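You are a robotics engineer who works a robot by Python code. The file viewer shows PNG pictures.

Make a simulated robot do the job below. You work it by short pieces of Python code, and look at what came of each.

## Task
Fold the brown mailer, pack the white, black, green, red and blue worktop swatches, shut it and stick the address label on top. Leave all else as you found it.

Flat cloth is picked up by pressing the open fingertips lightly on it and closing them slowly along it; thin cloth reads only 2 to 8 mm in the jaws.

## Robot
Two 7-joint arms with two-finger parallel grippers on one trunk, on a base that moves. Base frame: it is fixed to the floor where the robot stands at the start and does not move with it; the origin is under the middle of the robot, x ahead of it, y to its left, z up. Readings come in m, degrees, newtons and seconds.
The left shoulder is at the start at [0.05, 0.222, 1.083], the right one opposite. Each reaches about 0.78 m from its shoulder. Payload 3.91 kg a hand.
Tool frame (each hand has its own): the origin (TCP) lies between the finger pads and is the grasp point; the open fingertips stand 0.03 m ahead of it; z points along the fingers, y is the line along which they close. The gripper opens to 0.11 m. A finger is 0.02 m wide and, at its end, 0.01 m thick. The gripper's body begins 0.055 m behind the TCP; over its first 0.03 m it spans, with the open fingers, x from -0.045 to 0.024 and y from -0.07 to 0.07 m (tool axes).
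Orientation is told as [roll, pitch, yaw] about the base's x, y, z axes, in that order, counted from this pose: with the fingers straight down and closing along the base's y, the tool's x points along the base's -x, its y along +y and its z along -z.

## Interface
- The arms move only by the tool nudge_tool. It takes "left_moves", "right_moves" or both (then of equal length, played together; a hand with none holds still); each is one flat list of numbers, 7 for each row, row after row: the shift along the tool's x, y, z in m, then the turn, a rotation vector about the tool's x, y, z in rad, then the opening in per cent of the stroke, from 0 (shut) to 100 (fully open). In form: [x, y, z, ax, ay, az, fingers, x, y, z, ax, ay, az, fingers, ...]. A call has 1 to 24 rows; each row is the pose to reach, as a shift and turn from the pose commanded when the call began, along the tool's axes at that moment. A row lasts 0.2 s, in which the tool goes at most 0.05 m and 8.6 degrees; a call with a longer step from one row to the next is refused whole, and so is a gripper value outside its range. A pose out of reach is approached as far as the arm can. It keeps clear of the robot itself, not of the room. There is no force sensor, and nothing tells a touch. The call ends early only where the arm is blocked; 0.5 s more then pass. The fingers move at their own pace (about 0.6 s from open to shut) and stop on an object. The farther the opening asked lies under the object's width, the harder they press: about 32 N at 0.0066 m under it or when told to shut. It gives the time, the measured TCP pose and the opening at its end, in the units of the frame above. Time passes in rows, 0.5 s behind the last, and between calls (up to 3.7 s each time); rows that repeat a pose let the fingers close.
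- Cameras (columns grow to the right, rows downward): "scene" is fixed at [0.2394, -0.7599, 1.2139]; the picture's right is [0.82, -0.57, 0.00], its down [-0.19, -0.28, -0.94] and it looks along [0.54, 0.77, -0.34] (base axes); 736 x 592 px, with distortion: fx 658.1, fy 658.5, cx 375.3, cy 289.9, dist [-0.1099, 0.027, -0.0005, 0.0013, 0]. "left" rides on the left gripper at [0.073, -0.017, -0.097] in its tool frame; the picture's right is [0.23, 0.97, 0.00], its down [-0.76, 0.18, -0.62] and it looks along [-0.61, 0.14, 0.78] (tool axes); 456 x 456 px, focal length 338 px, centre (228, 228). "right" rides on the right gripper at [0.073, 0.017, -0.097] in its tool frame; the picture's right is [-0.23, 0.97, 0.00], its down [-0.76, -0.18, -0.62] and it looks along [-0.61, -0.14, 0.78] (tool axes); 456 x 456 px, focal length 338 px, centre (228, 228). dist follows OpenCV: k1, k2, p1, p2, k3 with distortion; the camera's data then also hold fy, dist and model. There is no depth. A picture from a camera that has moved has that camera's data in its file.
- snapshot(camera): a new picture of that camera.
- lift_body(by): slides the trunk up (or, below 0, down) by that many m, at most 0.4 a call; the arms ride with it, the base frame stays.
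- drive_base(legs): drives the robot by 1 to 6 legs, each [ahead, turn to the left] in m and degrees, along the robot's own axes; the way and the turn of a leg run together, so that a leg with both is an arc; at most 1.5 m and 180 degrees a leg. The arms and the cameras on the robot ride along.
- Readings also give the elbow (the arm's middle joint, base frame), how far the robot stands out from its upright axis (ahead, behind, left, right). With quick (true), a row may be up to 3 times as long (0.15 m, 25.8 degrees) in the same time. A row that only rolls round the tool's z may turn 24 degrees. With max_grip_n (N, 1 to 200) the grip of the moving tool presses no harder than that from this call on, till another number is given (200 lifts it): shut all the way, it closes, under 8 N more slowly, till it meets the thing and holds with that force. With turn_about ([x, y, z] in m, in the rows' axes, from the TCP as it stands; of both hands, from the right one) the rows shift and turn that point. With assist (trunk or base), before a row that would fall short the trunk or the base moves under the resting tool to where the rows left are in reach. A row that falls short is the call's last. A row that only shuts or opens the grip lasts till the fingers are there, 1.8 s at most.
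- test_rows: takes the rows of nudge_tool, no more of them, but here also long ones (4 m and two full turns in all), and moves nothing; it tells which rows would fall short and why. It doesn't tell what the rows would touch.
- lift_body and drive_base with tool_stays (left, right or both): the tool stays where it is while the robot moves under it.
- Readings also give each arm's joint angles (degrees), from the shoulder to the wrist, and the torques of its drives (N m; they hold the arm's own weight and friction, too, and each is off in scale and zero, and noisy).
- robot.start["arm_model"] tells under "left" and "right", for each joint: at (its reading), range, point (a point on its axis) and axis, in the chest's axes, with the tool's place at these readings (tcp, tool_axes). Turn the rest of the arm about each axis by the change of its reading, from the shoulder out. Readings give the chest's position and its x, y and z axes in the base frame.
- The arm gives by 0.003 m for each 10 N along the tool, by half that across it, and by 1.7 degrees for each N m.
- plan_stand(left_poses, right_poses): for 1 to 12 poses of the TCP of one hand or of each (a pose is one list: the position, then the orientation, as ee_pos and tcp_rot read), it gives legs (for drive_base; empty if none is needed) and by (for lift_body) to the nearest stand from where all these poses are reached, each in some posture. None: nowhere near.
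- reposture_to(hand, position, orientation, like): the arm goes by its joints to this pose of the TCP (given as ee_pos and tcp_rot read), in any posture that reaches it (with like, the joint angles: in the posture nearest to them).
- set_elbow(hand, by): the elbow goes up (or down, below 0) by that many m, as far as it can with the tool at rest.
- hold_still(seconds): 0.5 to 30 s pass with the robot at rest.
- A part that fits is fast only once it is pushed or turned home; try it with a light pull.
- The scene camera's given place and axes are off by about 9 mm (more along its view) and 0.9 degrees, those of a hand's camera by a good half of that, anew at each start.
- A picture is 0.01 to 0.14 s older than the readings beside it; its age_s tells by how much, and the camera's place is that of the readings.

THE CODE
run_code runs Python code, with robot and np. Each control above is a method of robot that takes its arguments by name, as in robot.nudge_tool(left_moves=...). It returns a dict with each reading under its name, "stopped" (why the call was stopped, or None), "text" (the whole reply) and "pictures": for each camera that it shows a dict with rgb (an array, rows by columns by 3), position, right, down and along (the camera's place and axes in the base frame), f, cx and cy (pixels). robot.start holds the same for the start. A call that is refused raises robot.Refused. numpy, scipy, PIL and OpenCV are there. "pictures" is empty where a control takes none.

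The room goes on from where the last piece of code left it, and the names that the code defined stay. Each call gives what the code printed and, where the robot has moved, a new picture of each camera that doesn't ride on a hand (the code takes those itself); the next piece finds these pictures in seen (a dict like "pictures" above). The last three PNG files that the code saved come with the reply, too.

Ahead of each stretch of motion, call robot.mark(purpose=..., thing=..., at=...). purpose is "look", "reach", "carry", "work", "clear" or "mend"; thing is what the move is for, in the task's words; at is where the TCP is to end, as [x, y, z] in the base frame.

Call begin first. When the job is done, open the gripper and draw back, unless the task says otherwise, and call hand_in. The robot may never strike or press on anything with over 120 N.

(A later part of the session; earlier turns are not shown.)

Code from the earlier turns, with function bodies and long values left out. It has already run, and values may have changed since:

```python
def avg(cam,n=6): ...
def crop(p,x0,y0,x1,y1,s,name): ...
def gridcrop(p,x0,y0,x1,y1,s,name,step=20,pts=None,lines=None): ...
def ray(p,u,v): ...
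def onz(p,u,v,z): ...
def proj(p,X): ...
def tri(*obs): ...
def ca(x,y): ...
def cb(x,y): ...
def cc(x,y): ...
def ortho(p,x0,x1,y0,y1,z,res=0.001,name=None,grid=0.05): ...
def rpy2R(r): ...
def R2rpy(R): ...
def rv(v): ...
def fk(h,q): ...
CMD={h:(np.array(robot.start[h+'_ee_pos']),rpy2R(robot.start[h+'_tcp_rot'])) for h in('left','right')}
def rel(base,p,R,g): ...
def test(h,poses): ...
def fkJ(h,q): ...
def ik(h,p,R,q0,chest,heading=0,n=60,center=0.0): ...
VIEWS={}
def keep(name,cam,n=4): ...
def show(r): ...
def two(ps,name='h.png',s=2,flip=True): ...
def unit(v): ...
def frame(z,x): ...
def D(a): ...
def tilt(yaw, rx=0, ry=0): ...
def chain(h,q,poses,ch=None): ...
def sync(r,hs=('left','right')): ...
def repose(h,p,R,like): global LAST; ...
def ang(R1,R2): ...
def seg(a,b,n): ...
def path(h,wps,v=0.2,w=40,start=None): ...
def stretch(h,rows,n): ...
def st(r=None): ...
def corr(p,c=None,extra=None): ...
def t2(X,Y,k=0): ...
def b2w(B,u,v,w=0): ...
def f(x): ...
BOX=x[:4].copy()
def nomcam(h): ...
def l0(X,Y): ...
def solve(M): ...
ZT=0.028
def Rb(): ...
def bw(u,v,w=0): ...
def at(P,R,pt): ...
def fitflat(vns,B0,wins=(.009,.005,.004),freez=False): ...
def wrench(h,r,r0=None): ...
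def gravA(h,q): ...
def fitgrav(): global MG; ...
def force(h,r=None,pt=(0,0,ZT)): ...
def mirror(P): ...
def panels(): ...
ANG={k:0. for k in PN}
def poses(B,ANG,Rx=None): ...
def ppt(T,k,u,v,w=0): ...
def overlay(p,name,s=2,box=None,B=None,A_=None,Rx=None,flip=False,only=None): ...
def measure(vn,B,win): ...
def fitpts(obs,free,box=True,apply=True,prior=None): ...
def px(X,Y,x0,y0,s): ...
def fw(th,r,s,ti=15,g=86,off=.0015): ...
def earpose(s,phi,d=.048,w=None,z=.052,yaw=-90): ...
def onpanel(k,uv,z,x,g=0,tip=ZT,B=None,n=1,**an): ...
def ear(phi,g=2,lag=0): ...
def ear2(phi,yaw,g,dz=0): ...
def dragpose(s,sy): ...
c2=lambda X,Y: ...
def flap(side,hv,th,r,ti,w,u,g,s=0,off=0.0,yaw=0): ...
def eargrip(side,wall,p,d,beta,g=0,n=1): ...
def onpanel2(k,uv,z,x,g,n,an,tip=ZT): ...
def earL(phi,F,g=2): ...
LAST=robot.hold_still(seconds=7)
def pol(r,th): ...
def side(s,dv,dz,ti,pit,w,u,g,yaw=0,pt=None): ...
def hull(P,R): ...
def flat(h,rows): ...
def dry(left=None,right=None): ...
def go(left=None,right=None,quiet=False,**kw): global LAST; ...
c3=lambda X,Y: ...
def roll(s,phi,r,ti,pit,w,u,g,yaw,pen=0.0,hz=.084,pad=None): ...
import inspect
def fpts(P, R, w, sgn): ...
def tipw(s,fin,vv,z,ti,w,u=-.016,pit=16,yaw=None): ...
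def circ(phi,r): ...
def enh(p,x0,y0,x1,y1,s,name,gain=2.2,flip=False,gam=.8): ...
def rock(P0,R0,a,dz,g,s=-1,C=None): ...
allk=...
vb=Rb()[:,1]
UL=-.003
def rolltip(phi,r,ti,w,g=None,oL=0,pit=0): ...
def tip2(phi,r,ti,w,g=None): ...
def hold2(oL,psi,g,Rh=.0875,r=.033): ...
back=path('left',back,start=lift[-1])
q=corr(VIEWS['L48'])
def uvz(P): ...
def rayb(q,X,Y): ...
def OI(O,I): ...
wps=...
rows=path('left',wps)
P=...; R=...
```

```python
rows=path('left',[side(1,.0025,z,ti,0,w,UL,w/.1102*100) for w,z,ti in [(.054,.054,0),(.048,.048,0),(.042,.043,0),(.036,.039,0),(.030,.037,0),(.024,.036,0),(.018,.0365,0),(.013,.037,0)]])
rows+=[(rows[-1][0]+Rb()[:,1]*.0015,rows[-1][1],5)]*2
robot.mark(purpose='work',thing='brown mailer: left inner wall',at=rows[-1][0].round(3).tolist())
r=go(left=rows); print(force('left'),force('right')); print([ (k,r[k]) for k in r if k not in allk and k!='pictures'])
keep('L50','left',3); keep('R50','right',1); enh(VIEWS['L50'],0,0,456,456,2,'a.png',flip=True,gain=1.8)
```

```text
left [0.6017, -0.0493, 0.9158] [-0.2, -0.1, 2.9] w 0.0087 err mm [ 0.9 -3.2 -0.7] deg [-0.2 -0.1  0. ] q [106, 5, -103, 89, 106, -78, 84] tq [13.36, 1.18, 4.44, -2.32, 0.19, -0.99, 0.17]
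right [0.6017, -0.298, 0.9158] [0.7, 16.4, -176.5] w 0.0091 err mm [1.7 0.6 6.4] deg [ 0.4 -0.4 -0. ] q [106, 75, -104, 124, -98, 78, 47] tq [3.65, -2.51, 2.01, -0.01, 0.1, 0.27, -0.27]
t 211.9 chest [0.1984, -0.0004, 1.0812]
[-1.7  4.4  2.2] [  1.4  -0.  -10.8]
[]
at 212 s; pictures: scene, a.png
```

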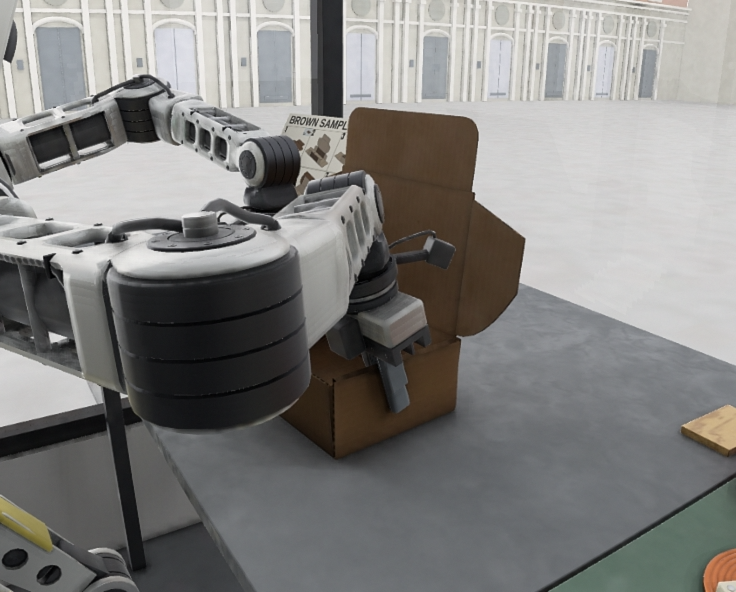

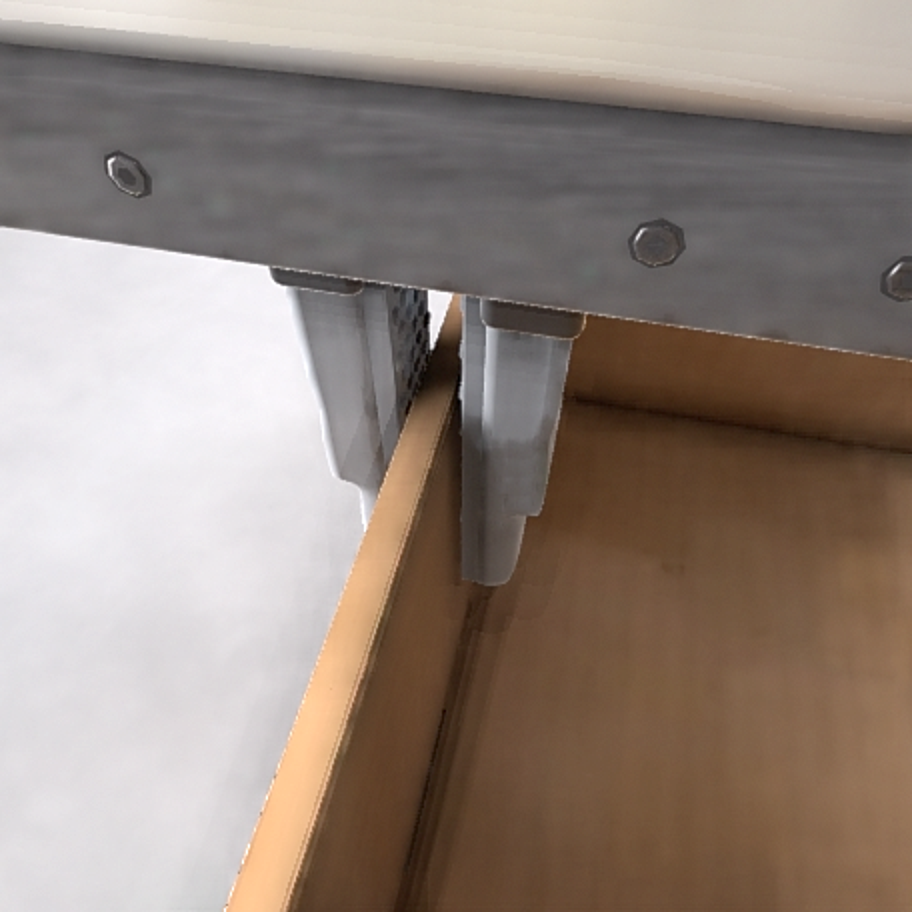

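```python
PLa=np.array(LAST['left_ee_pos']); RLa=CMD['left'][1]
Pb=PLa+vb*.001
rows=path('left',[rock(Pb,RLa,-.7,-.003,5,s=1),rock(Pb,RLa,-1.5,-.007,5,s=1),rock(Pb,RLa,-1.5,-.011,5,s=1),rock(Pb,RLa,-1.5,-.013,5,s=1)])
robot.mark(purpose='work',thing='brown mailer: left inner wall, press the tabs home',at=rows[-1][0].round(3).tolist())
r=go(left=rows); print(force('left'),force('right')); print([ (k,r[k]) for k in r if k not in allk and k!='pictures'])
keep('L51','left',4)
enh(VIEWS['L50'],180,0,360,200,4,'a.png',flip=True,gain=2.2)
enh(VIEWS['L51'],180,0,360,200,4,'b.png',flip=True,gain=2.2)
```

```text
left [0.6018, -0.0485, 0.9138] [0.7, -0.2, 3.2] w 0.0088 err mm [ 0.1  1.1 11.1] deg [-0.8 -0.2  0.3] q [105, 4, -104, 88, 106, -79, 84] tq [4.87, -1.98, -0.72, -0.67, -0.56, 1.26, 0.21]
right [0.6017, -0.298, 0.9158] [0.7, 16.4, -176.5] w 0.0091 err mm [1.7 0.6 6.4] deg [ 0.4 -0.4 -0. ] q [106, 75, -104, 124, -98, 77, 47] tq [3.63, -3.37, 2.25, 1.18, 0.6, 0.32, -0.15]
t 213.2 chest [0.1967, 0.0013, 1.0818]
[  2.5  -5.  -24.9] [-1.3  1.6 -9. ]
[]
at 213 s; pictures: scene, a.png, b.png
```

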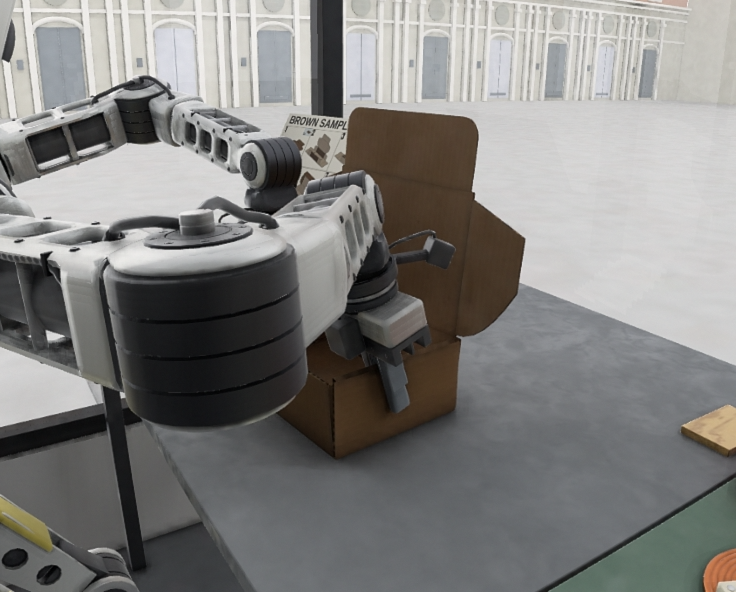

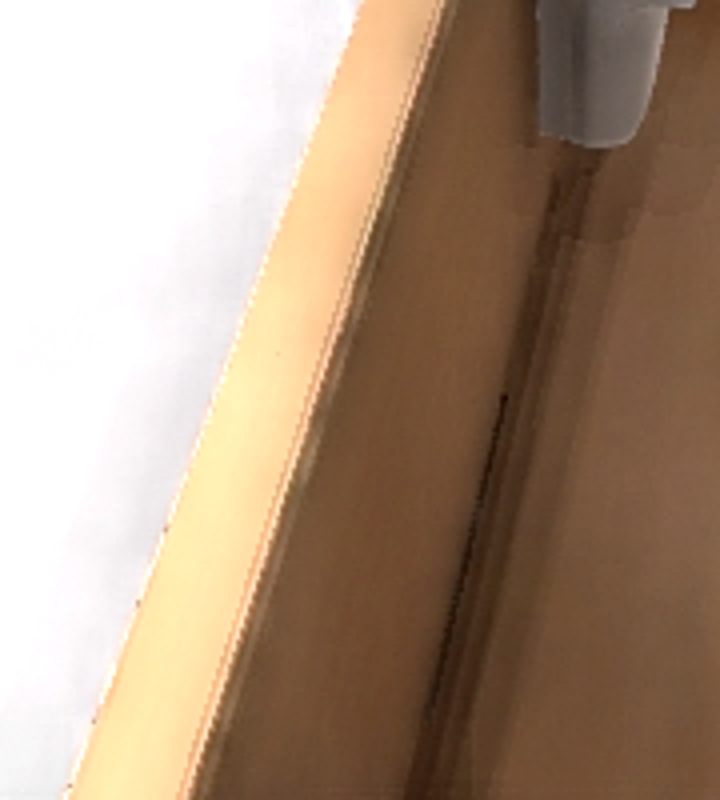

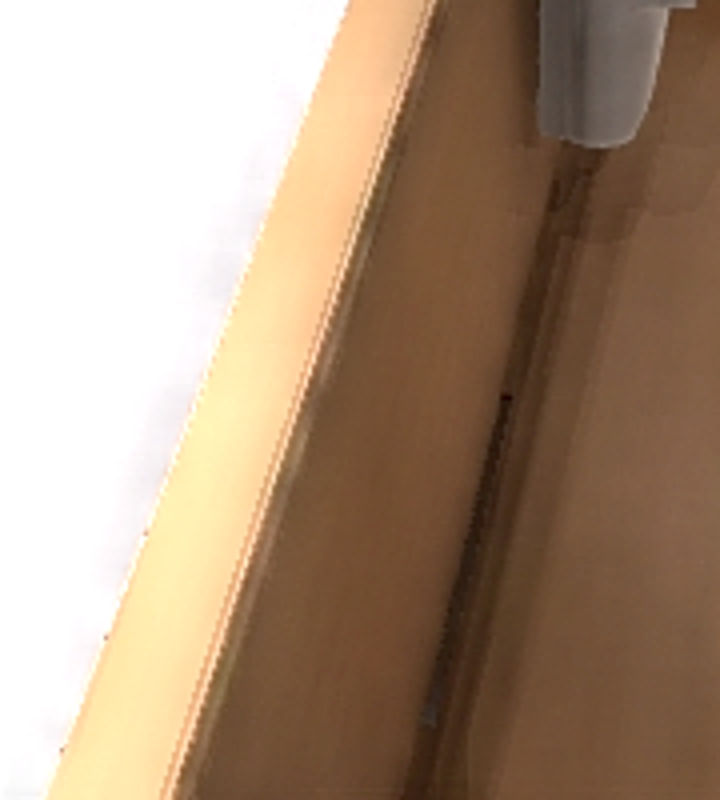

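```python
Pn=np.array(LAST['left_ee_pos'])+[0,0,.0005]
rows=path('left',[(Pn,RLa,5,1),(Pn-vb*.001,RLa,15,1),(Pn-vb*.008+[0,0,.002],RLa,30,1),(Pn-vb*.016+[0,0,.004],RLa,45,1),(Pn-vb*.024+[0,0,.006],RLa,60,1),(Pn-vb*.031+[0,0,.008],RLa,72,1)])
robot.mark(purpose='work',thing='brown mailer: left inner wall, check that the tabs hold',at=rows[-1][0].round(3).tolist())
r=go(left=rows); print(force('left'),force('right'))
keep('L52','left',5); keep('S52','scene',2)
enh(VIEWS['L52'],0,0,456,456,2,'a.png',flip=True,gain=1.8)
enh(VIEWS['L52'],200,0,420,330,3.5,'b.png',flip=True,gain=2.2)
```

```text
left [0.6034, -0.0799, 0.9233] [-0.2, 0.2, 3.0] w 0.0798 err mm [-0.2 -0.5  1. ] deg [-0.2  0.2  0.1] q [106, -1, -103, 82, 108, -80, 83] tq [13.61, -0.14, 5.7, -2.29, 0.24, 0.31, 0.01]
right [0.6017, -0.2979, 0.9158] [0.6, 16.4, -176.5] w 0.0091 err mm [1.7 0.7 6.4] deg [ 0.4 -0.4 -0. ] q [106, 75, -104, 124, -98, 78, 47] tq [3.63, -2.48, 2.07, 0.28, 0.13, 0.15, -0.19]
t 215.6 chest [0.1983, 0.0001, 1.081]
[-1.2 -1.5  1.6] [  1.5   0.6 -10.7]
at 216 s; pictures: scene, a.png, b.png
```

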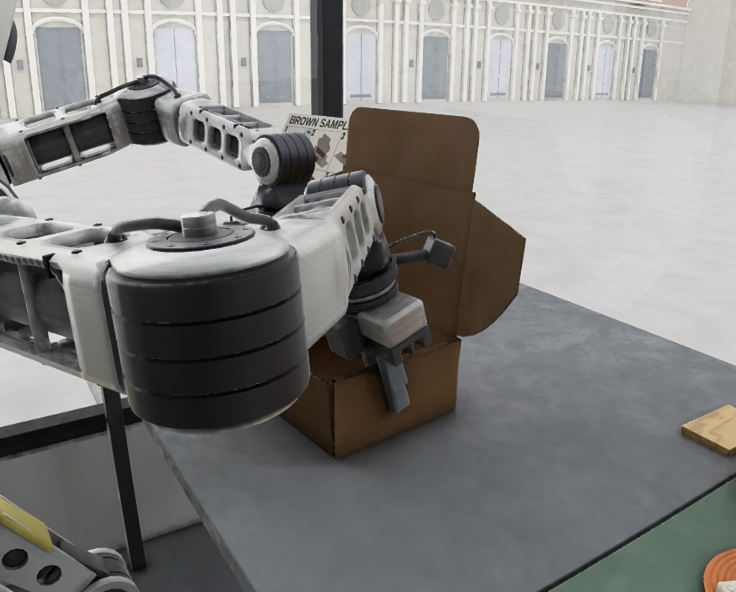

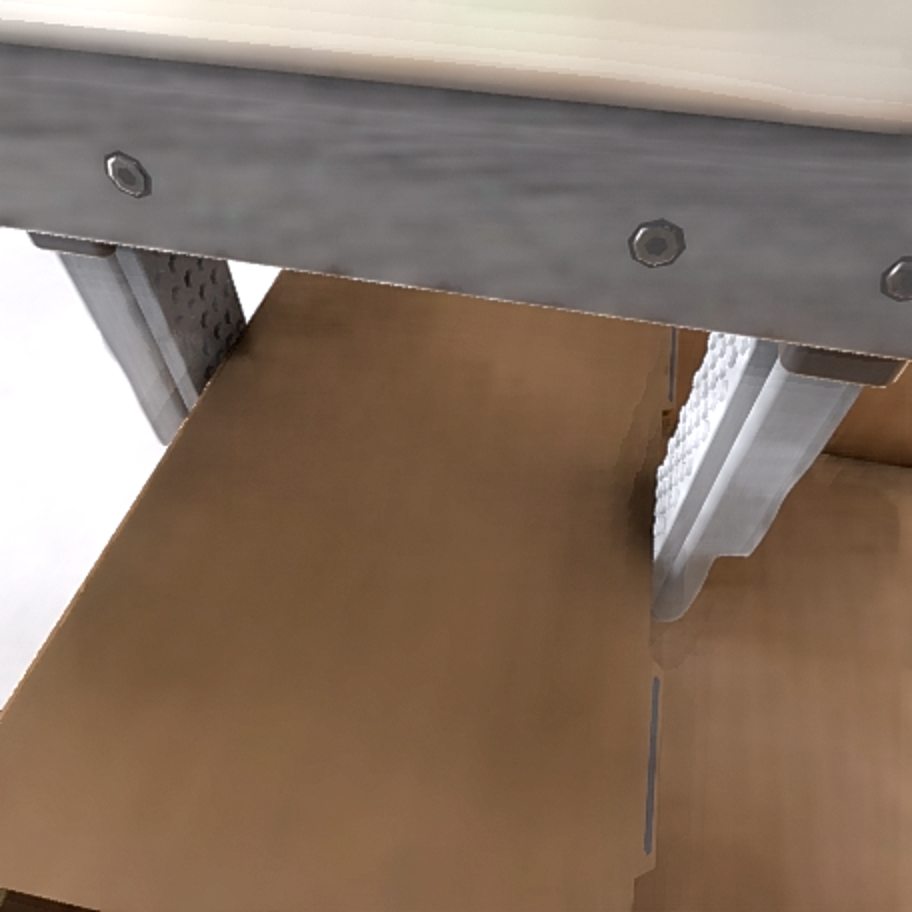

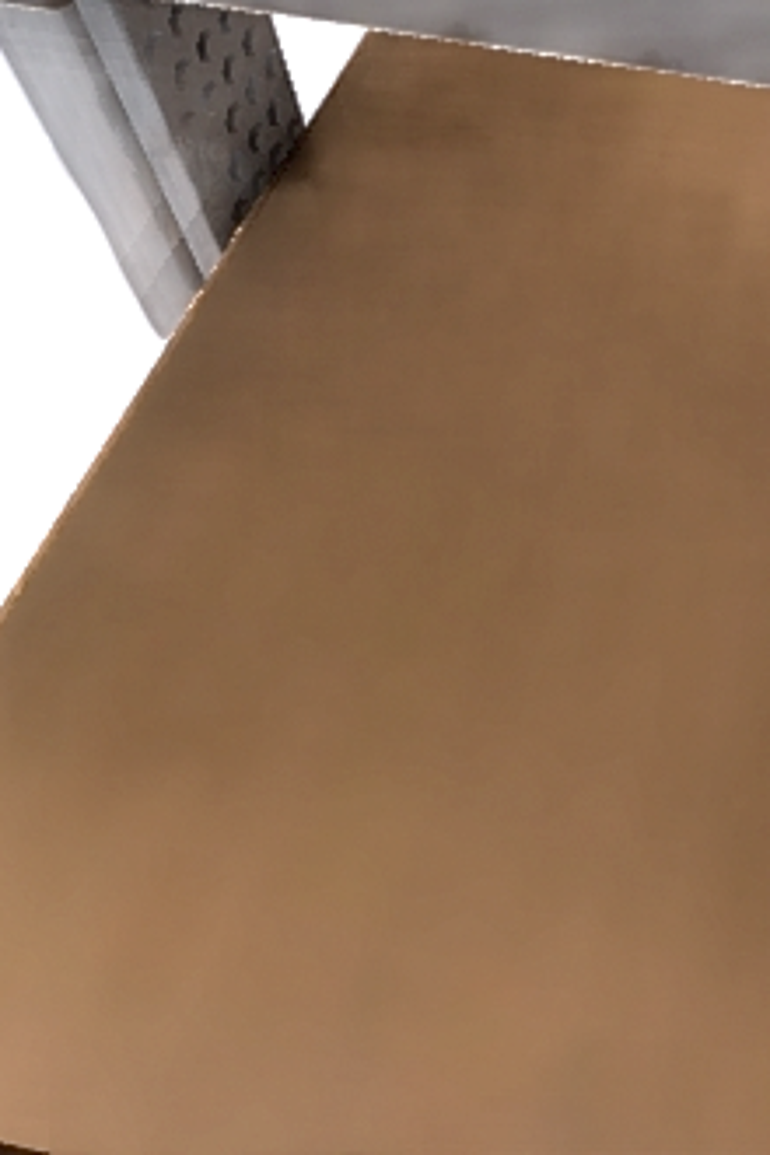

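```python
def lw(w,z,pit=0,u=UL,dv=.0025):
    R=Rb()@rv([0,-D(pit),0])@tilt(0)
    return (at(bw(u+.0097*-1,.1272+dv,z-.003),R,[.0097,w/2,ZT]),R,w/.1102*100,1)
print(fpts(*CMD['left'],.0795,1)[[0,4]].round(4), fpts(*lw(.08,.044)[:2],.08,1)[[0,4]].round(4))
p1=[lw(w,z,0,u,dv) for w,z,u,dv in [(.075,.034,-.002,.003),(.069,.025,0,.0025),(.062,.018,.002,.002),(.055,.0135,.004,.002),(.047,.0125,.006,.002),(.039,.0125,.008,.002),(.031,.0125,.010,.002),(.024,.0125,.012,.0015),(.017,.0125,.013,.001),(.012,.0125,.014,.001)]]
Pq=lw(.0095,.0125,0,.014,.0008); 
p2=[lw(.0095,z,pit,u,.0008)[:2]+(6.6,1) for z,pit,u in [(.0125,2,.014),(.0115,7,.017),(.009,12,.02),(.004,12,.02),(-.001,12,.02),(-.006,12,.02)]]
rows=path('left',p1+p2); print(len(rows)); print(hull(*rows[-4][:2]).round(3))
if 'short' not in dry(left=rows):
    robot.mark(purpose='mend',thing='brown mailer: left inner wall, press the tabs home',at=rows[-1][0].round(3).tolist())
    r=go(left=rows); print(force('left'),force('right')); print([ (k,r[k]) for k in r if k not in allk and k!='pictures'])
    print(fpts(np.array(r['left_ee_pos']),rpy2R(r['left_tcp_rot']),r['left_grip_width'],-1)[[0,4]].round(4))
    keep('L53','left',4); enh(VIEWS['L53'],0,0,456,456,2,'a.png',flip=True,gain=1.8)
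```

```text
[[ 0.0078  0.131   0.0428]
 [-0.0116  0.131   0.0428]] [[ 0.0067  0.1297  0.044 ]
 [-0.0127  0.1297  0.044 ]]
16
[[ 0.047  0.053  0.102]
 [ 0.037  0.053  0.146]
 [ 0.047  0.193  0.102]
 [ 0.037  0.193  0.146]
 [-0.021  0.053  0.087]
 [-0.03   0.053  0.131]
 [-0.021  0.193  0.087]
 [-0.03   0.193  0.131]
 [-0.106  0.123  0.12 ]
 [-0.079  0.123  0.1  ]
 [-0.095  0.123  0.143]
 [ 0.012  0.123  0.242]
 [-0.067  0.123  0.226]]
dry 16 rows: every row is in reach
left [0.6149, -0.0585, 0.893] [-1.9, -12.3, 2.0] w 0.0767 err mm [ -3.  -11.8  18.1] deg [-1.8 -0.4 -1.3] q [106, 3, -108, 94, 93, -70, 92] tq [1.04, 6.19, -12.36, -0.91, 0.17, -4.97, 0.36]
right [0.6019, -0.2888, 0.9144] [0.3, 16.7, -176.8] w 0.0093 err mm [1.9 9.8 5. ] deg [ 0.8 -0.7 -0.2] q [105, 73, -105, 124, -99, 77, 49] tq [3.44, 4.6, 0.33, -3.74, -1.46, 4.41, -0.61]
t 219.2 chest [0.1975, -0.0004, 1.0838]
[  5.2  22.1 -35. ] [ -5.6 -19.9  -7.2]
[]
[[0.025  0.0721 0.0175]
 [0.006  0.0724 0.0133]]
at 219 s; pictures: scene, a.png
```

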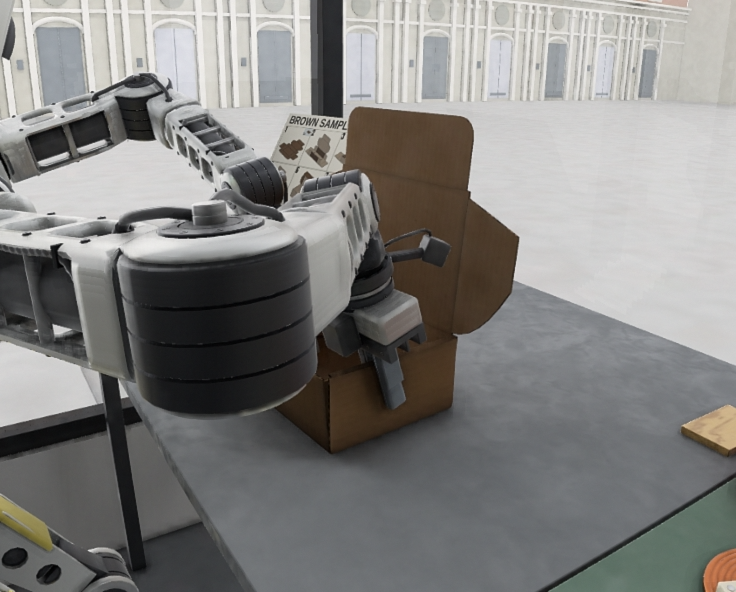

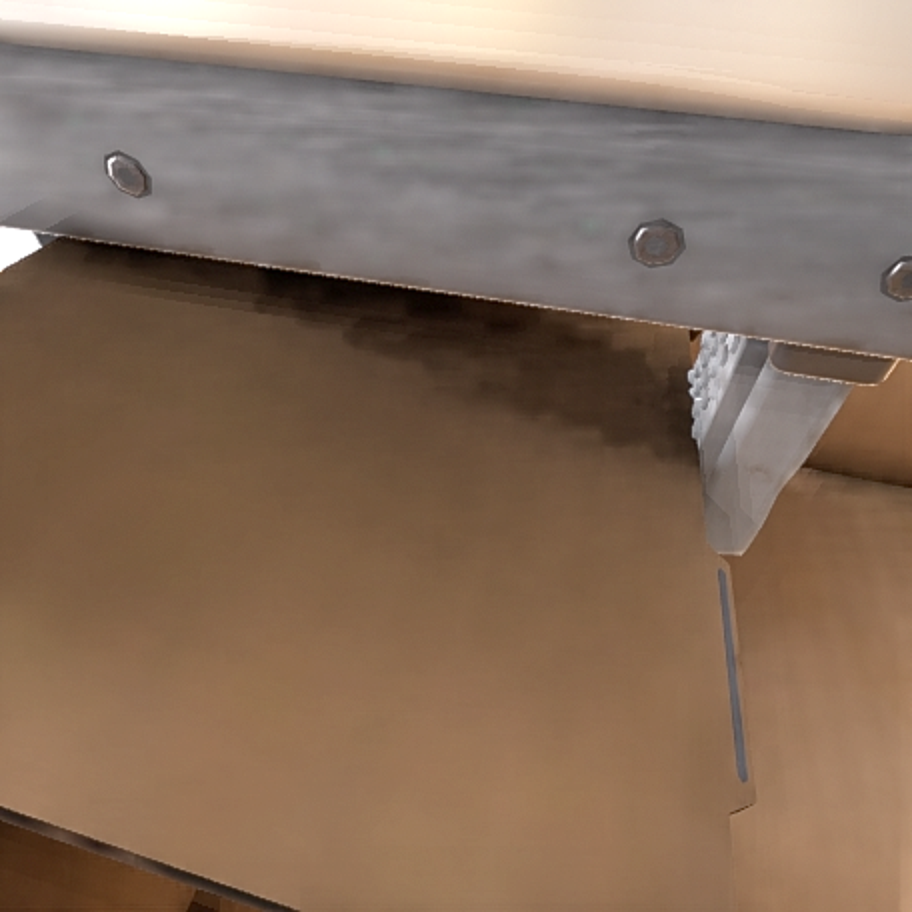

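```python
rows=path('left',[lw(.0767,.011,12,.02,.016)[:2]+(6.6,1),lw(.0767,.014,11,.018,.006)[:2]+(66,1),lw(.085,.02,8,.014,.004),lw(.092,.035,4,.008,.003),lw(.092,.05,0,.004,.003)])
rows+=path('left',[OI((.003,.060),(-.089,.072)),OI((.003,.066),(-.088,.090))],start=rows[-1])
robot.mark(purpose='mend',thing='brown mailer: left inner wall',at=rows[-1][0].round(3).tolist())
r=go(left=rows); print(force('left'),force('right'))
keep('L54','left',3); keep('R54','right',2); keep('S54','scene',2); two([VIEWS['L54'],VIEWS['R54']])
overlay(VIEWS['S54'],'b.png',2.5,(150,90,540,480))
```

```text
left [0.6038, -0.0785, 0.9569] [-14.7, -0.3, 2.6] w 0.0946 err mm [1.3 0.4 0.3] deg [ 0.1 -0.3 -0.3] q [105, 9, -97, 92, 106, -71, 83] tq [13.08, -0.57, 6.04, -1.81, 0.23, 0.65, 0.2]
right [0.6025, -0.2963, 0.9148] [0.8, 16.5, -176.6] w 0.0089 err mm [2.5 2.3 5.4] deg [ 0.3 -0.5 -0.2] q [106, 74, -104, 124, -99, 77, 48] tq [3.56, -2.14, 1.65, 0.19, 0.23, 0.9, -0.33]
t 221.2 chest [0.1995, 0.0013, 1.0824]
[-1.2 -1.7  0.2] [-1.3 -1.7 -9.7]
at 221 s; pictures: scene, h.png, b.png
```

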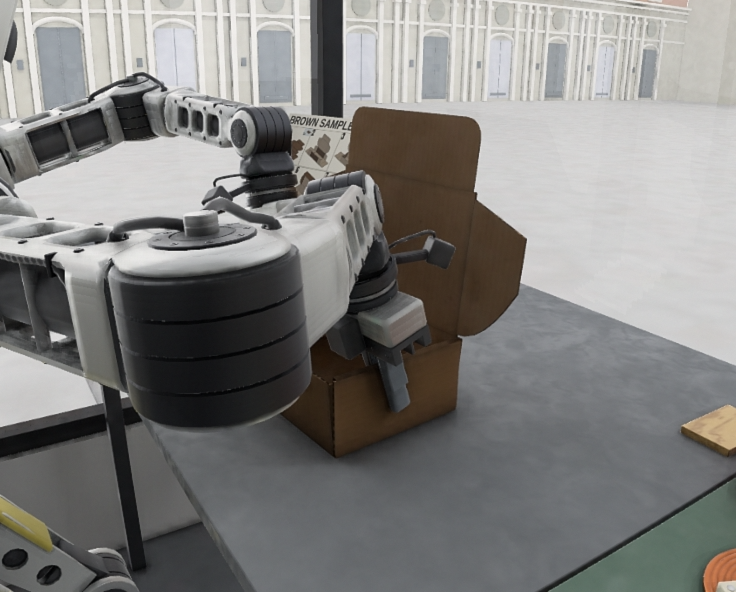

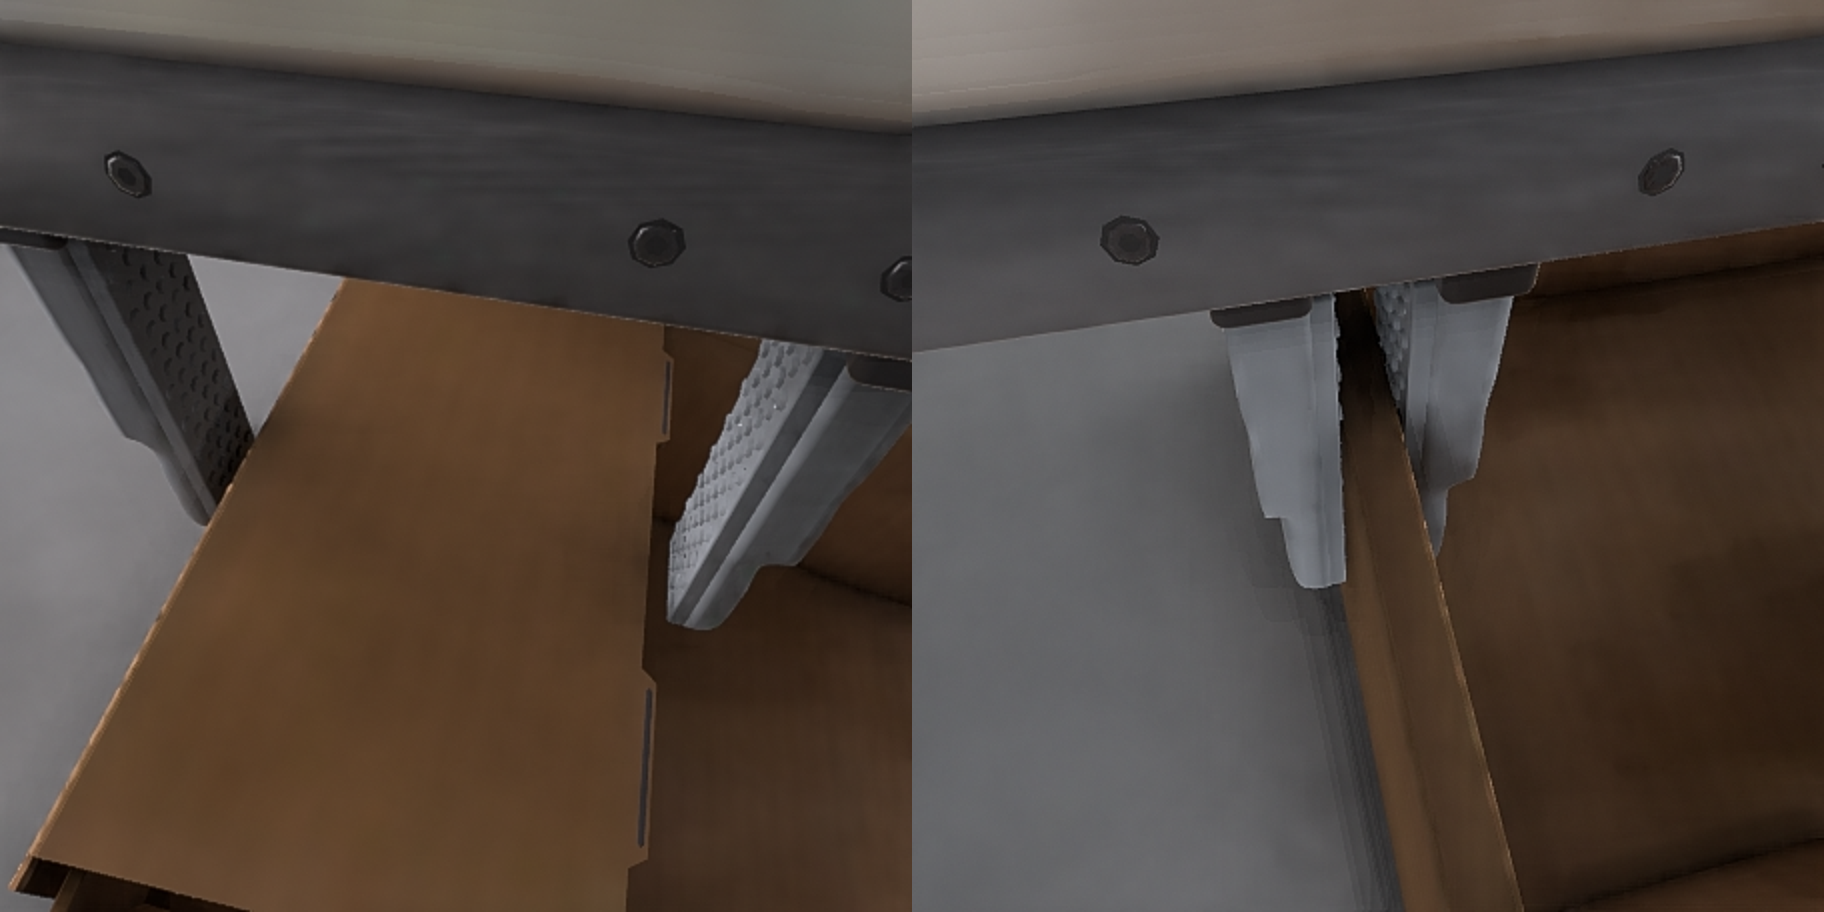

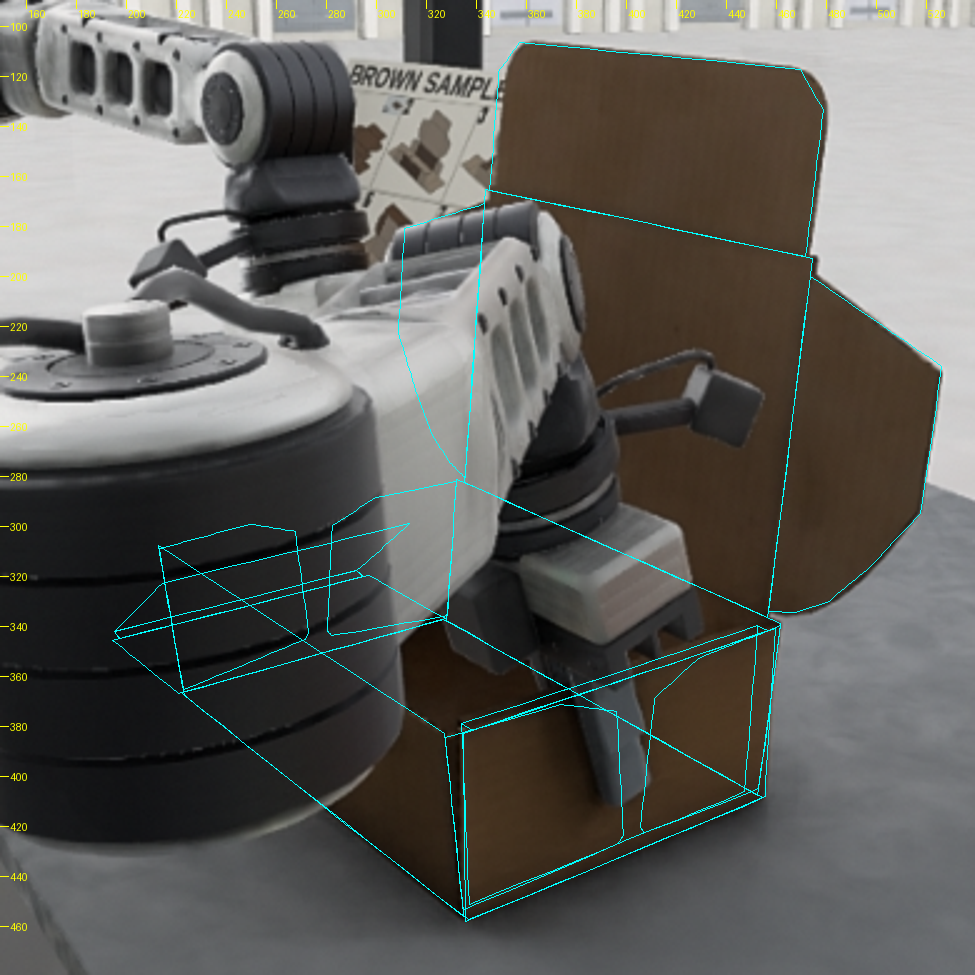

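```python
ANG.update(oL=89,sL=20,iL=75)
obs=[('L54','iL',(.027,.2971,-.003),t2(657,443)),('L54','iL',(-.027,.2971,-.003),t2(643,668)),('L54','iL',(-.06,.2971,-.003),t2(628,866)),('L54','iL',(.06,.2971,-.003),t2(663,351)),
('L54','iL',(-.078,.2164,-.003),t2(30,855)),('L54','oL',(-.082,.2097,-.003),t2(9,888)),
('S54','base',(-.0807,-.1282,-.003),px(465,915,150,90,2.5)),('S54','dR',(.291,-.1903,0),px(941,373,150,90,2.5))]
fitpts(obs,['oL','sL','iL'],box=False,apply=False)
fitpts(obs,['oL','sL','iL'],box=True,prior=[.001,.001,.005])
overlay(VIEWS['L54'],'a.png',2,flip=True)
T=poses(BOX,ANG); print(uvz(ppt(T,'iL',0,.2971,-.003)),uvz(ppt(T,'iL',0,.2164,-.003)))
P,R=np.array(LAST['left_ee_pos']),rpy2R(LAST['left_tcp_rot'])
print(fpts(P,R,.0946,-1)[0]-[0,.1272,0],fpts(P,R,.0946,1)[0]-[0,.1272,0])
```

```text
{'oL': np.float64(89.9), 'sL': np.float64(-3.2), 'iL': np.float64(90.6)} [ 0.6101 -0.1705  0.8545  0.05  ] yaw 2.87 res [  0.3  -0.4   0.1  -2.5  -1.1 -10.6   0.4   2.2   2.   -7.    0.3  -7.2   2.    5.    0.4  -2.5]
{'oL': np.float64(90.2), 'sL': np.float64(1.0), 'iL': np.float64(86.5)} [ 0.6108 -0.1697  0.8545  0.0439] yaw 2.51 res [ 0.1  0.2  0.7 -0.4  0.2 -6.6 -0.1  2.3 -0.4 -0.  -0.1  0.3  1.2  4.5 -0.1 -2.5]
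[-0.     -0.081   0.0968] [-0.     -0.0004  0.0937]
[ 0.0069 -0.0887  0.0904] [0.0069 0.0028 0.0664]
at 221 s; pictures: a.png
```

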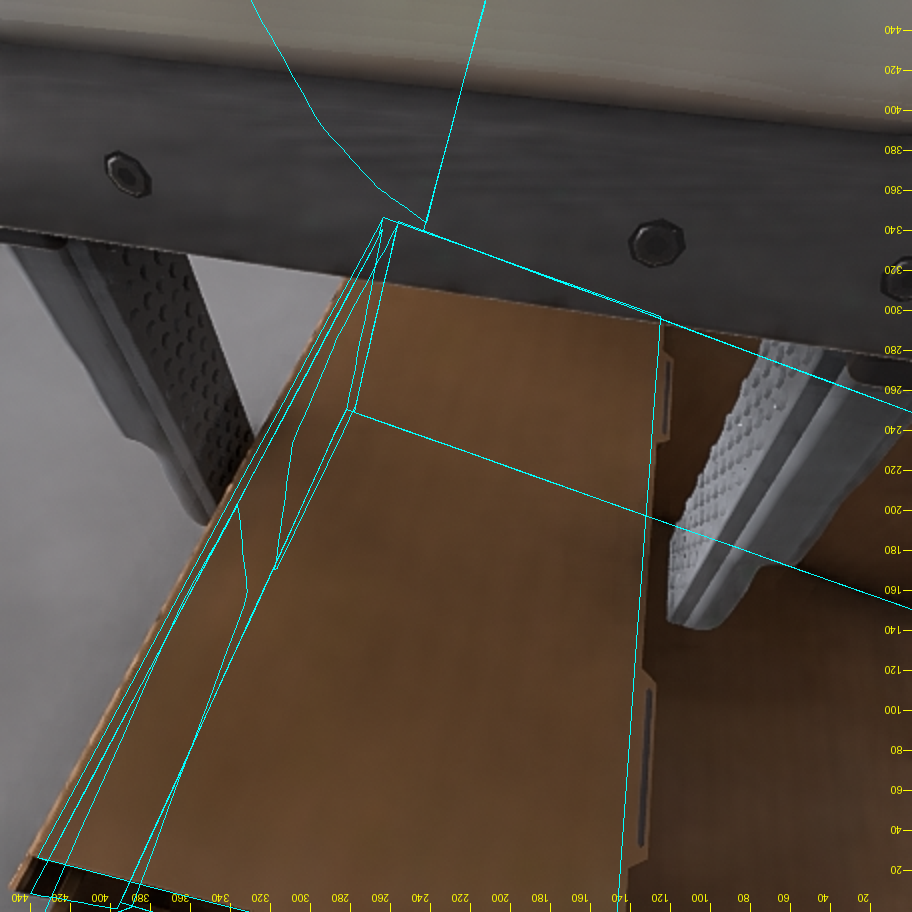

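```python
wps=[OI((.0025,z),I) for z,I in [(.066,(-.084,.105)),(.067,(-.068,.105)),(.068,(-.060,.096)),(.068,(-.061,.086)),(.067,(-.061,.076)),(.066,(-.060,.067)),(.060,(-.0575,.060))]]
wps+=[lw(w,z,0,u,dv) for w,z,u,dv in [(.054,.054,UL,.002),(.048,.048,UL,.002),(.042,.043,UL,.002),(.036,.038,UL,.002),(.030,.034,-.001,.002),(.024,.030,.002,.0015),(.018,.025,.005,.001),(.0125,.019,.009,.0005),(.0125,.014,.012,.0005)]]
rows=path('left',wps); print(len(rows))
if 'short' not in dry(left=rows):
    robot.mark(purpose='mend',thing='brown mailer: left inner wall',at=rows[-1][0].round(3).tolist())
    r=go(left=rows); print(force('left'),force('right'))
    keep('L55','left',3); enh(VIEWS['L55'],0,0,456,456,2,'a.png',flip=True,gain=1.8)
```

```text
17
dry 17 rows: every row is in reach
left [0.6169, -0.05, 0.8937] [-0.5, 0.3, 2.3] w 0.013 err mm [-0.5 -2.2  0.2] deg [-0.5  0.3 -0.2] q [102, 4, -105, 85, 104, -77, 80] tq [12.85, 1.76, 3.68, -2.24, -0.44, -0.57, 0.14]
right [0.6023, -0.2987, 0.9144] [0.9, 16.6, -176.9] w 0.0089 err mm [ 2.3 -0.1  5. ] deg [ 0.2 -0.6 -0.5] q [105, 74, -105, 124, -99, 77, 48] tq [3.22, -2.31, 1.93, 0.95, 0.56, 0.34, -0.46]
t 225.0 chest [0.1979, 0.0002, 1.0847]
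[ 1.   3.2 -1.8] [ -0.9   1.1 -10.1]
at 225 s; pictures: scene, a.png
```

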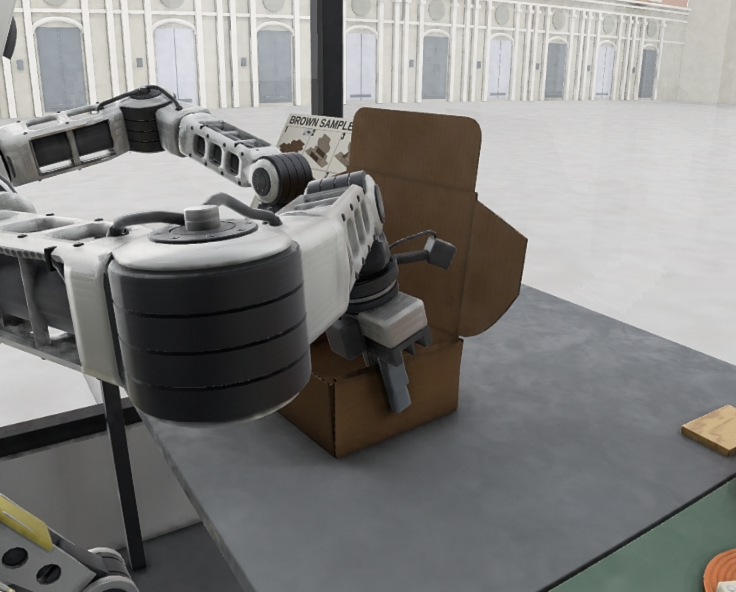

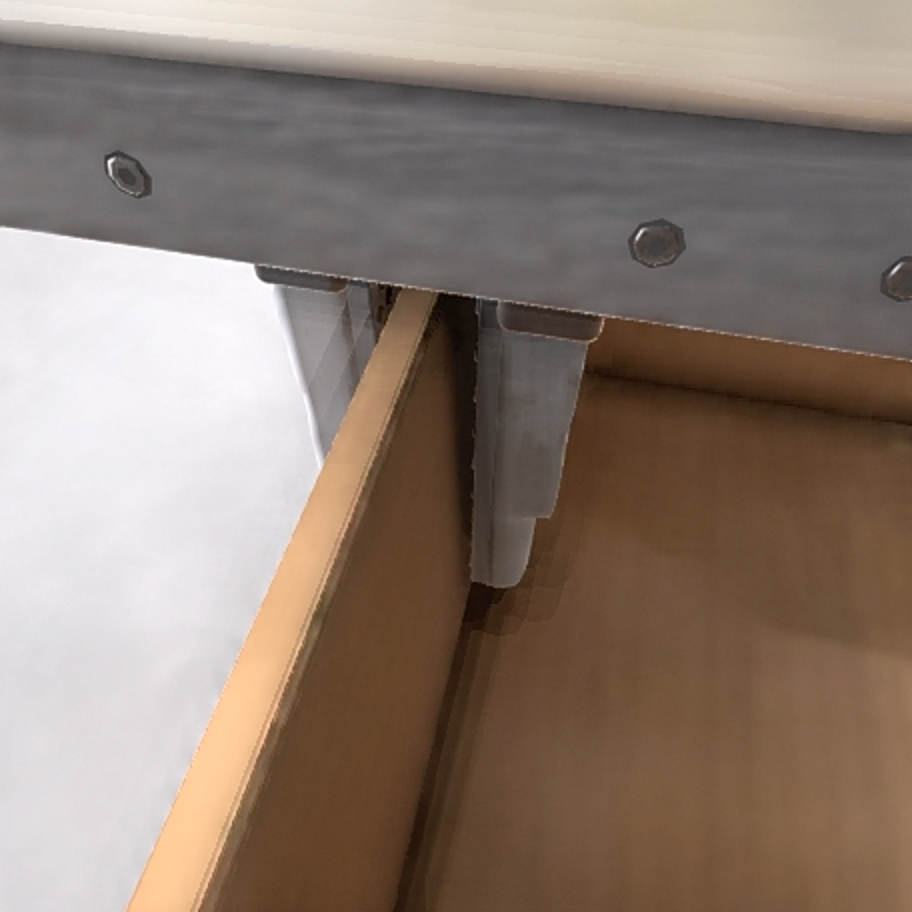

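```python
p2=[lw(.0095,z,pit,u,-.002)[:2]+(6.8,1) for z,pit,u in [(.0135,1,.013),(.0125,6.5,.016),(.010,12,.019),(.005,12,.019),(0,12,.019),(-.005,12,.019)]]
rows=path('left',p2)
robot.mark(purpose='work',thing='brown mailer: left inner wall, press the tabs home',at=rows[-1][0].round(3).tolist())
r=go(left=rows); print(force('left'),force('right')); print([ (k,r[k]) for k in r if k not in allk and k!='pictures'])
P,R=np.array(r['left_ee_pos']),rpy2R(r['left_tcp_rot'])
print(fpts(P,R,r['left_grip_width'],-1)[[0,4]].round(4),hull(P,R)[4])
keep('L56','left',4); enh(VIEWS['L56'],0,0,456,456,2,'a.png',flip=True,gain=1.8)
```

```text
left [0.6175, -0.0479, 0.8882] [0.1, -12.2, 2.3] w 0.009 err mm [-0.9  0.8 12.3] deg [ 0.1 -0.2 -0.2] q [105, 4, -108, 94, 92, -72, 92] tq [4.08, -1.75, -1.66, -2.83, -0.73, 1.61, 0.45]
right [0.6024, -0.2988, 0.9143] [0.8, 16.4, -177.1] w 0.0089 err mm [ 2.4 -0.2  4.9] deg [ 0.3 -0.4 -0.7] q [105, 74, -105, 124, -99, 77, 48] tq [3.58, -3.14, 2.08, 2.31, 1.13, 0.59, -0.52]
t 226.5 chest [0.1961, 0.0011, 1.0848]
[  8.8  -7.1 -29.6] [-4.8  2.4 -7.3]
[]
[[0.0274 0.1168 0.0114]
 [0.0085 0.1169 0.0073]] [-0.0233  0.0514  0.0853]
at 227 s; pictures: scene, a.png
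```

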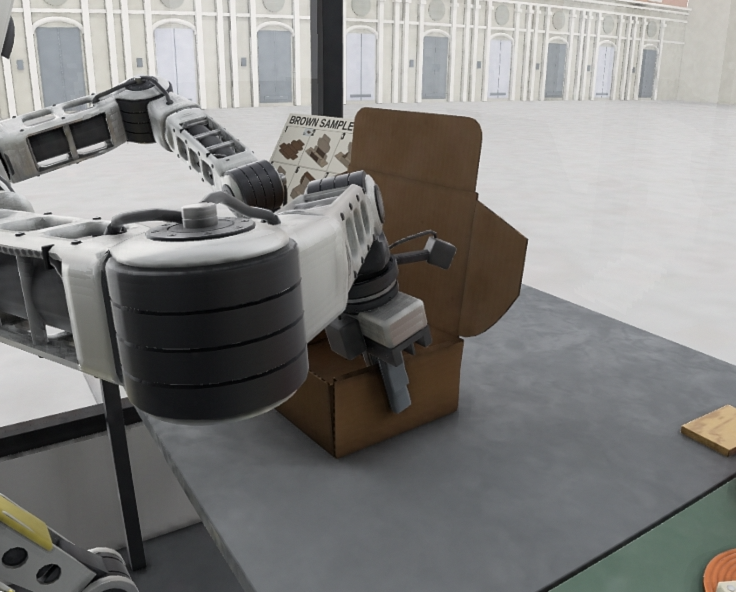

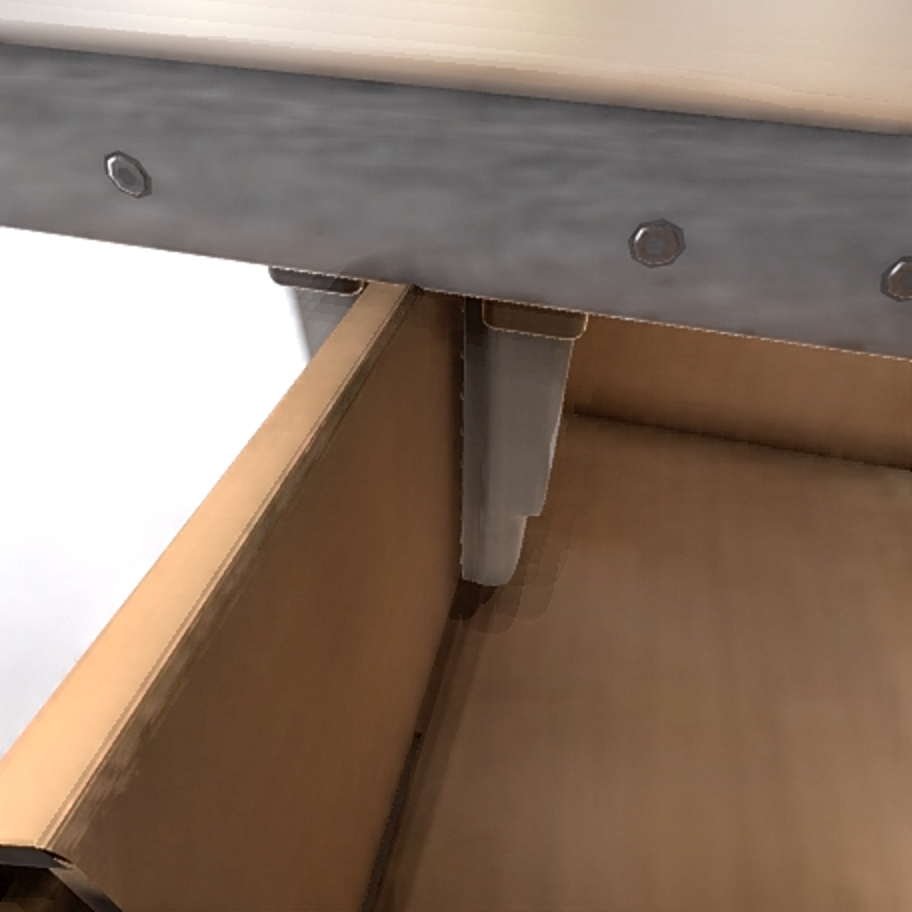

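```python
keep('L56','left',8)
enh(VIEWS['L56'],370,0,456,90,9,'a.png',flip=True,gain=1.8)
enh(VIEWS['L56'],200,0,300,180,6,'b.png',flip=True,gain=2.8)
q=corr(VIEWS['L56']); P,R=np.array(LAST['left_ee_pos']),rpy2R(LAST['left_tcp_rot'])
vc=uvz(P)[1]; print('wall centre dv',vc,'cam',uvz(q['position']))
for nm,X,Y,dv in[('outer top',0,757,vc+.0048),('outer top',365,285,vc+.0048),('ridge',45,848,vc-.002),('ridge',410,285,vc-.002),('inner top',72,862,vc-.0048),('inner top',424,290,vc-.0048),('foot',455,600,vc-.0048),('foot',362,905,vc-.0048)]:
    o,d=rayb(q,X,Y); t=(dv-o[1])/d[1]; print(nm,(o+t*d).round(4))
```

```text
wall centre dv -0.005861456982129726 cam [-0.0832 -0.0254  0.1187]
outer top [-0.072  -0.0011  0.0843]
outer top [-0.0153 -0.0011  0.0838]
ridge [-0.0759 -0.0079  0.0876]
ridge [-0.0206 -0.0079  0.0872]
inner top [-0.0767 -0.0107  0.0903]
inner top [-0.0257 -0.0107  0.0895]
foot [ 0.0049 -0.0107  0.0049]
foot [-0.054  -0.0107  0.0111]
at 227 s; pictures: a.png, b.png
```

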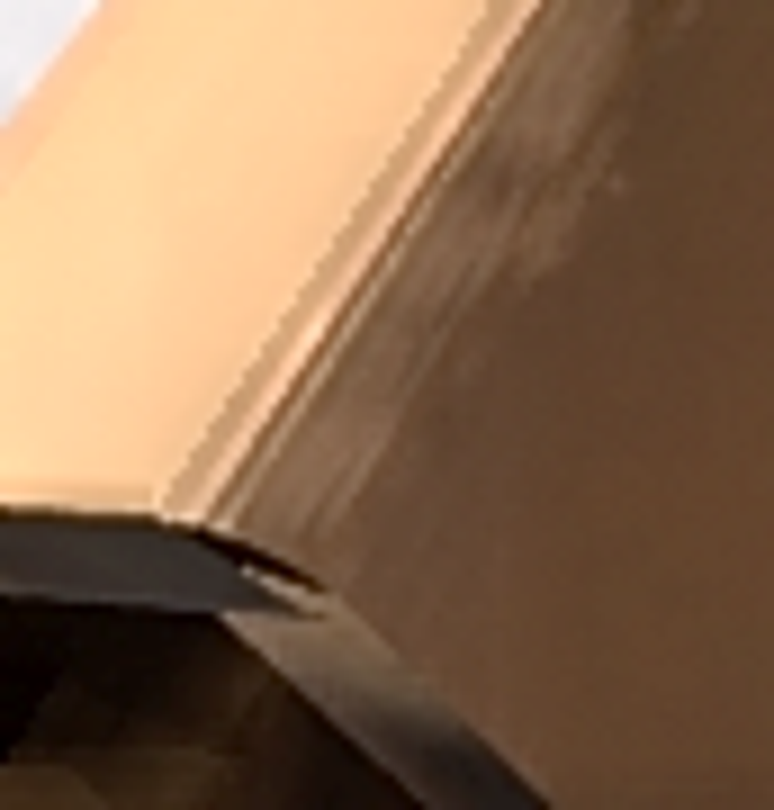

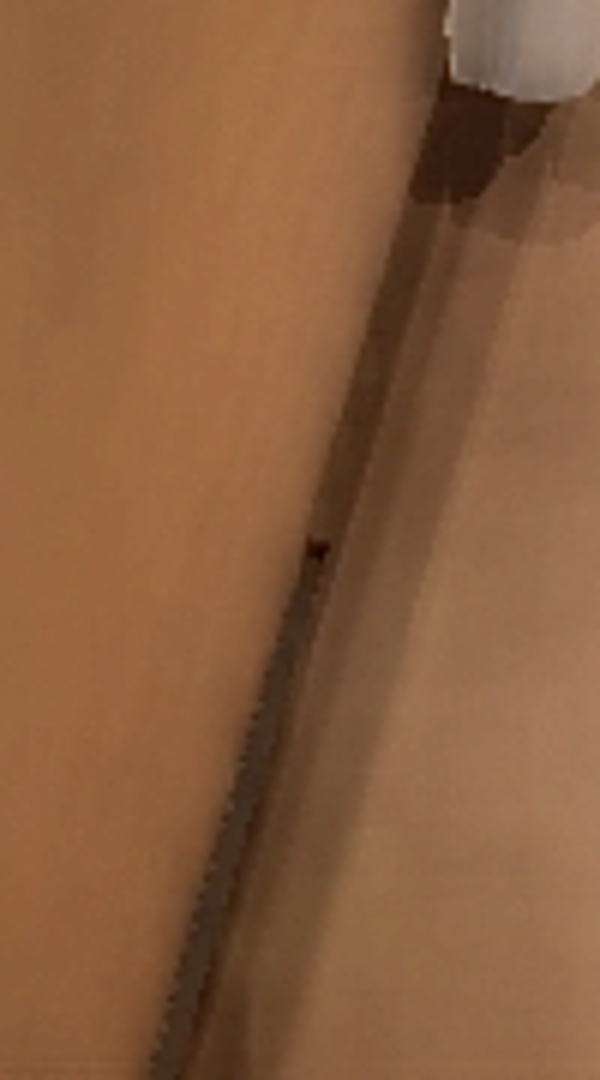

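```python
for X,Y in[(0,507),(165,518),(215,523),(335,595),(550,805),(0,598),(225,612),(420,805)]:
    d=ray(q,456-X/9-.5,90-Y/9-.5); d=d[1] if isinstance(d,tuple) else d; o=uvz(q['position']); d=Rb().T@np.ravel(d)
    print((X,Y),[(o+(u-o[0])/d[0]*d).round(4).tolist() for u in(-.076,-.078)],(o+(.0865-o[2])/d[2]*d).round(4))
```

```text
(0, 507) [[-0.076, -0.0054, 0.0867], [-0.078, -0.011, 0.0956]] [-0.076  -0.0053  0.0865]
(165, 518) [[-0.076, -0.0077, 0.0879], [-0.078, -0.0126, 0.0964]] [-0.0757 -0.0069  0.0865]
(215, 523) [[-0.076, -0.0083, 0.0882], [-0.078, -0.013, 0.0966]] [-0.0756 -0.0073  0.0865]
(335, 595) [[-0.076, -0.0091, 0.087], [-0.078, -0.0136, 0.0958]] [-0.0759 -0.0088  0.0865]
(550, 805) [[-0.076, -0.0097, 0.0818], [-0.078, -0.0141, 0.092]] [-0.0769 -0.0117  0.0865]
(0, 598) [[-0.076, -0.004, 0.0834], [-0.078, -0.0099, 0.0932]] [-0.0766 -0.0059  0.0865]
(225, 612) [[-0.076, -0.0073, 0.0854], [-0.078, -0.0123, 0.0946]] [-0.0762 -0.0079  0.0865]
(420, 805) [[-0.076, -0.0077, 0.0801], [-0.078, -0.0126, 0.0908]] [-0.0772 -0.0106  0.0865]
at 227 s; pictures: none, as the robot has not moved
```

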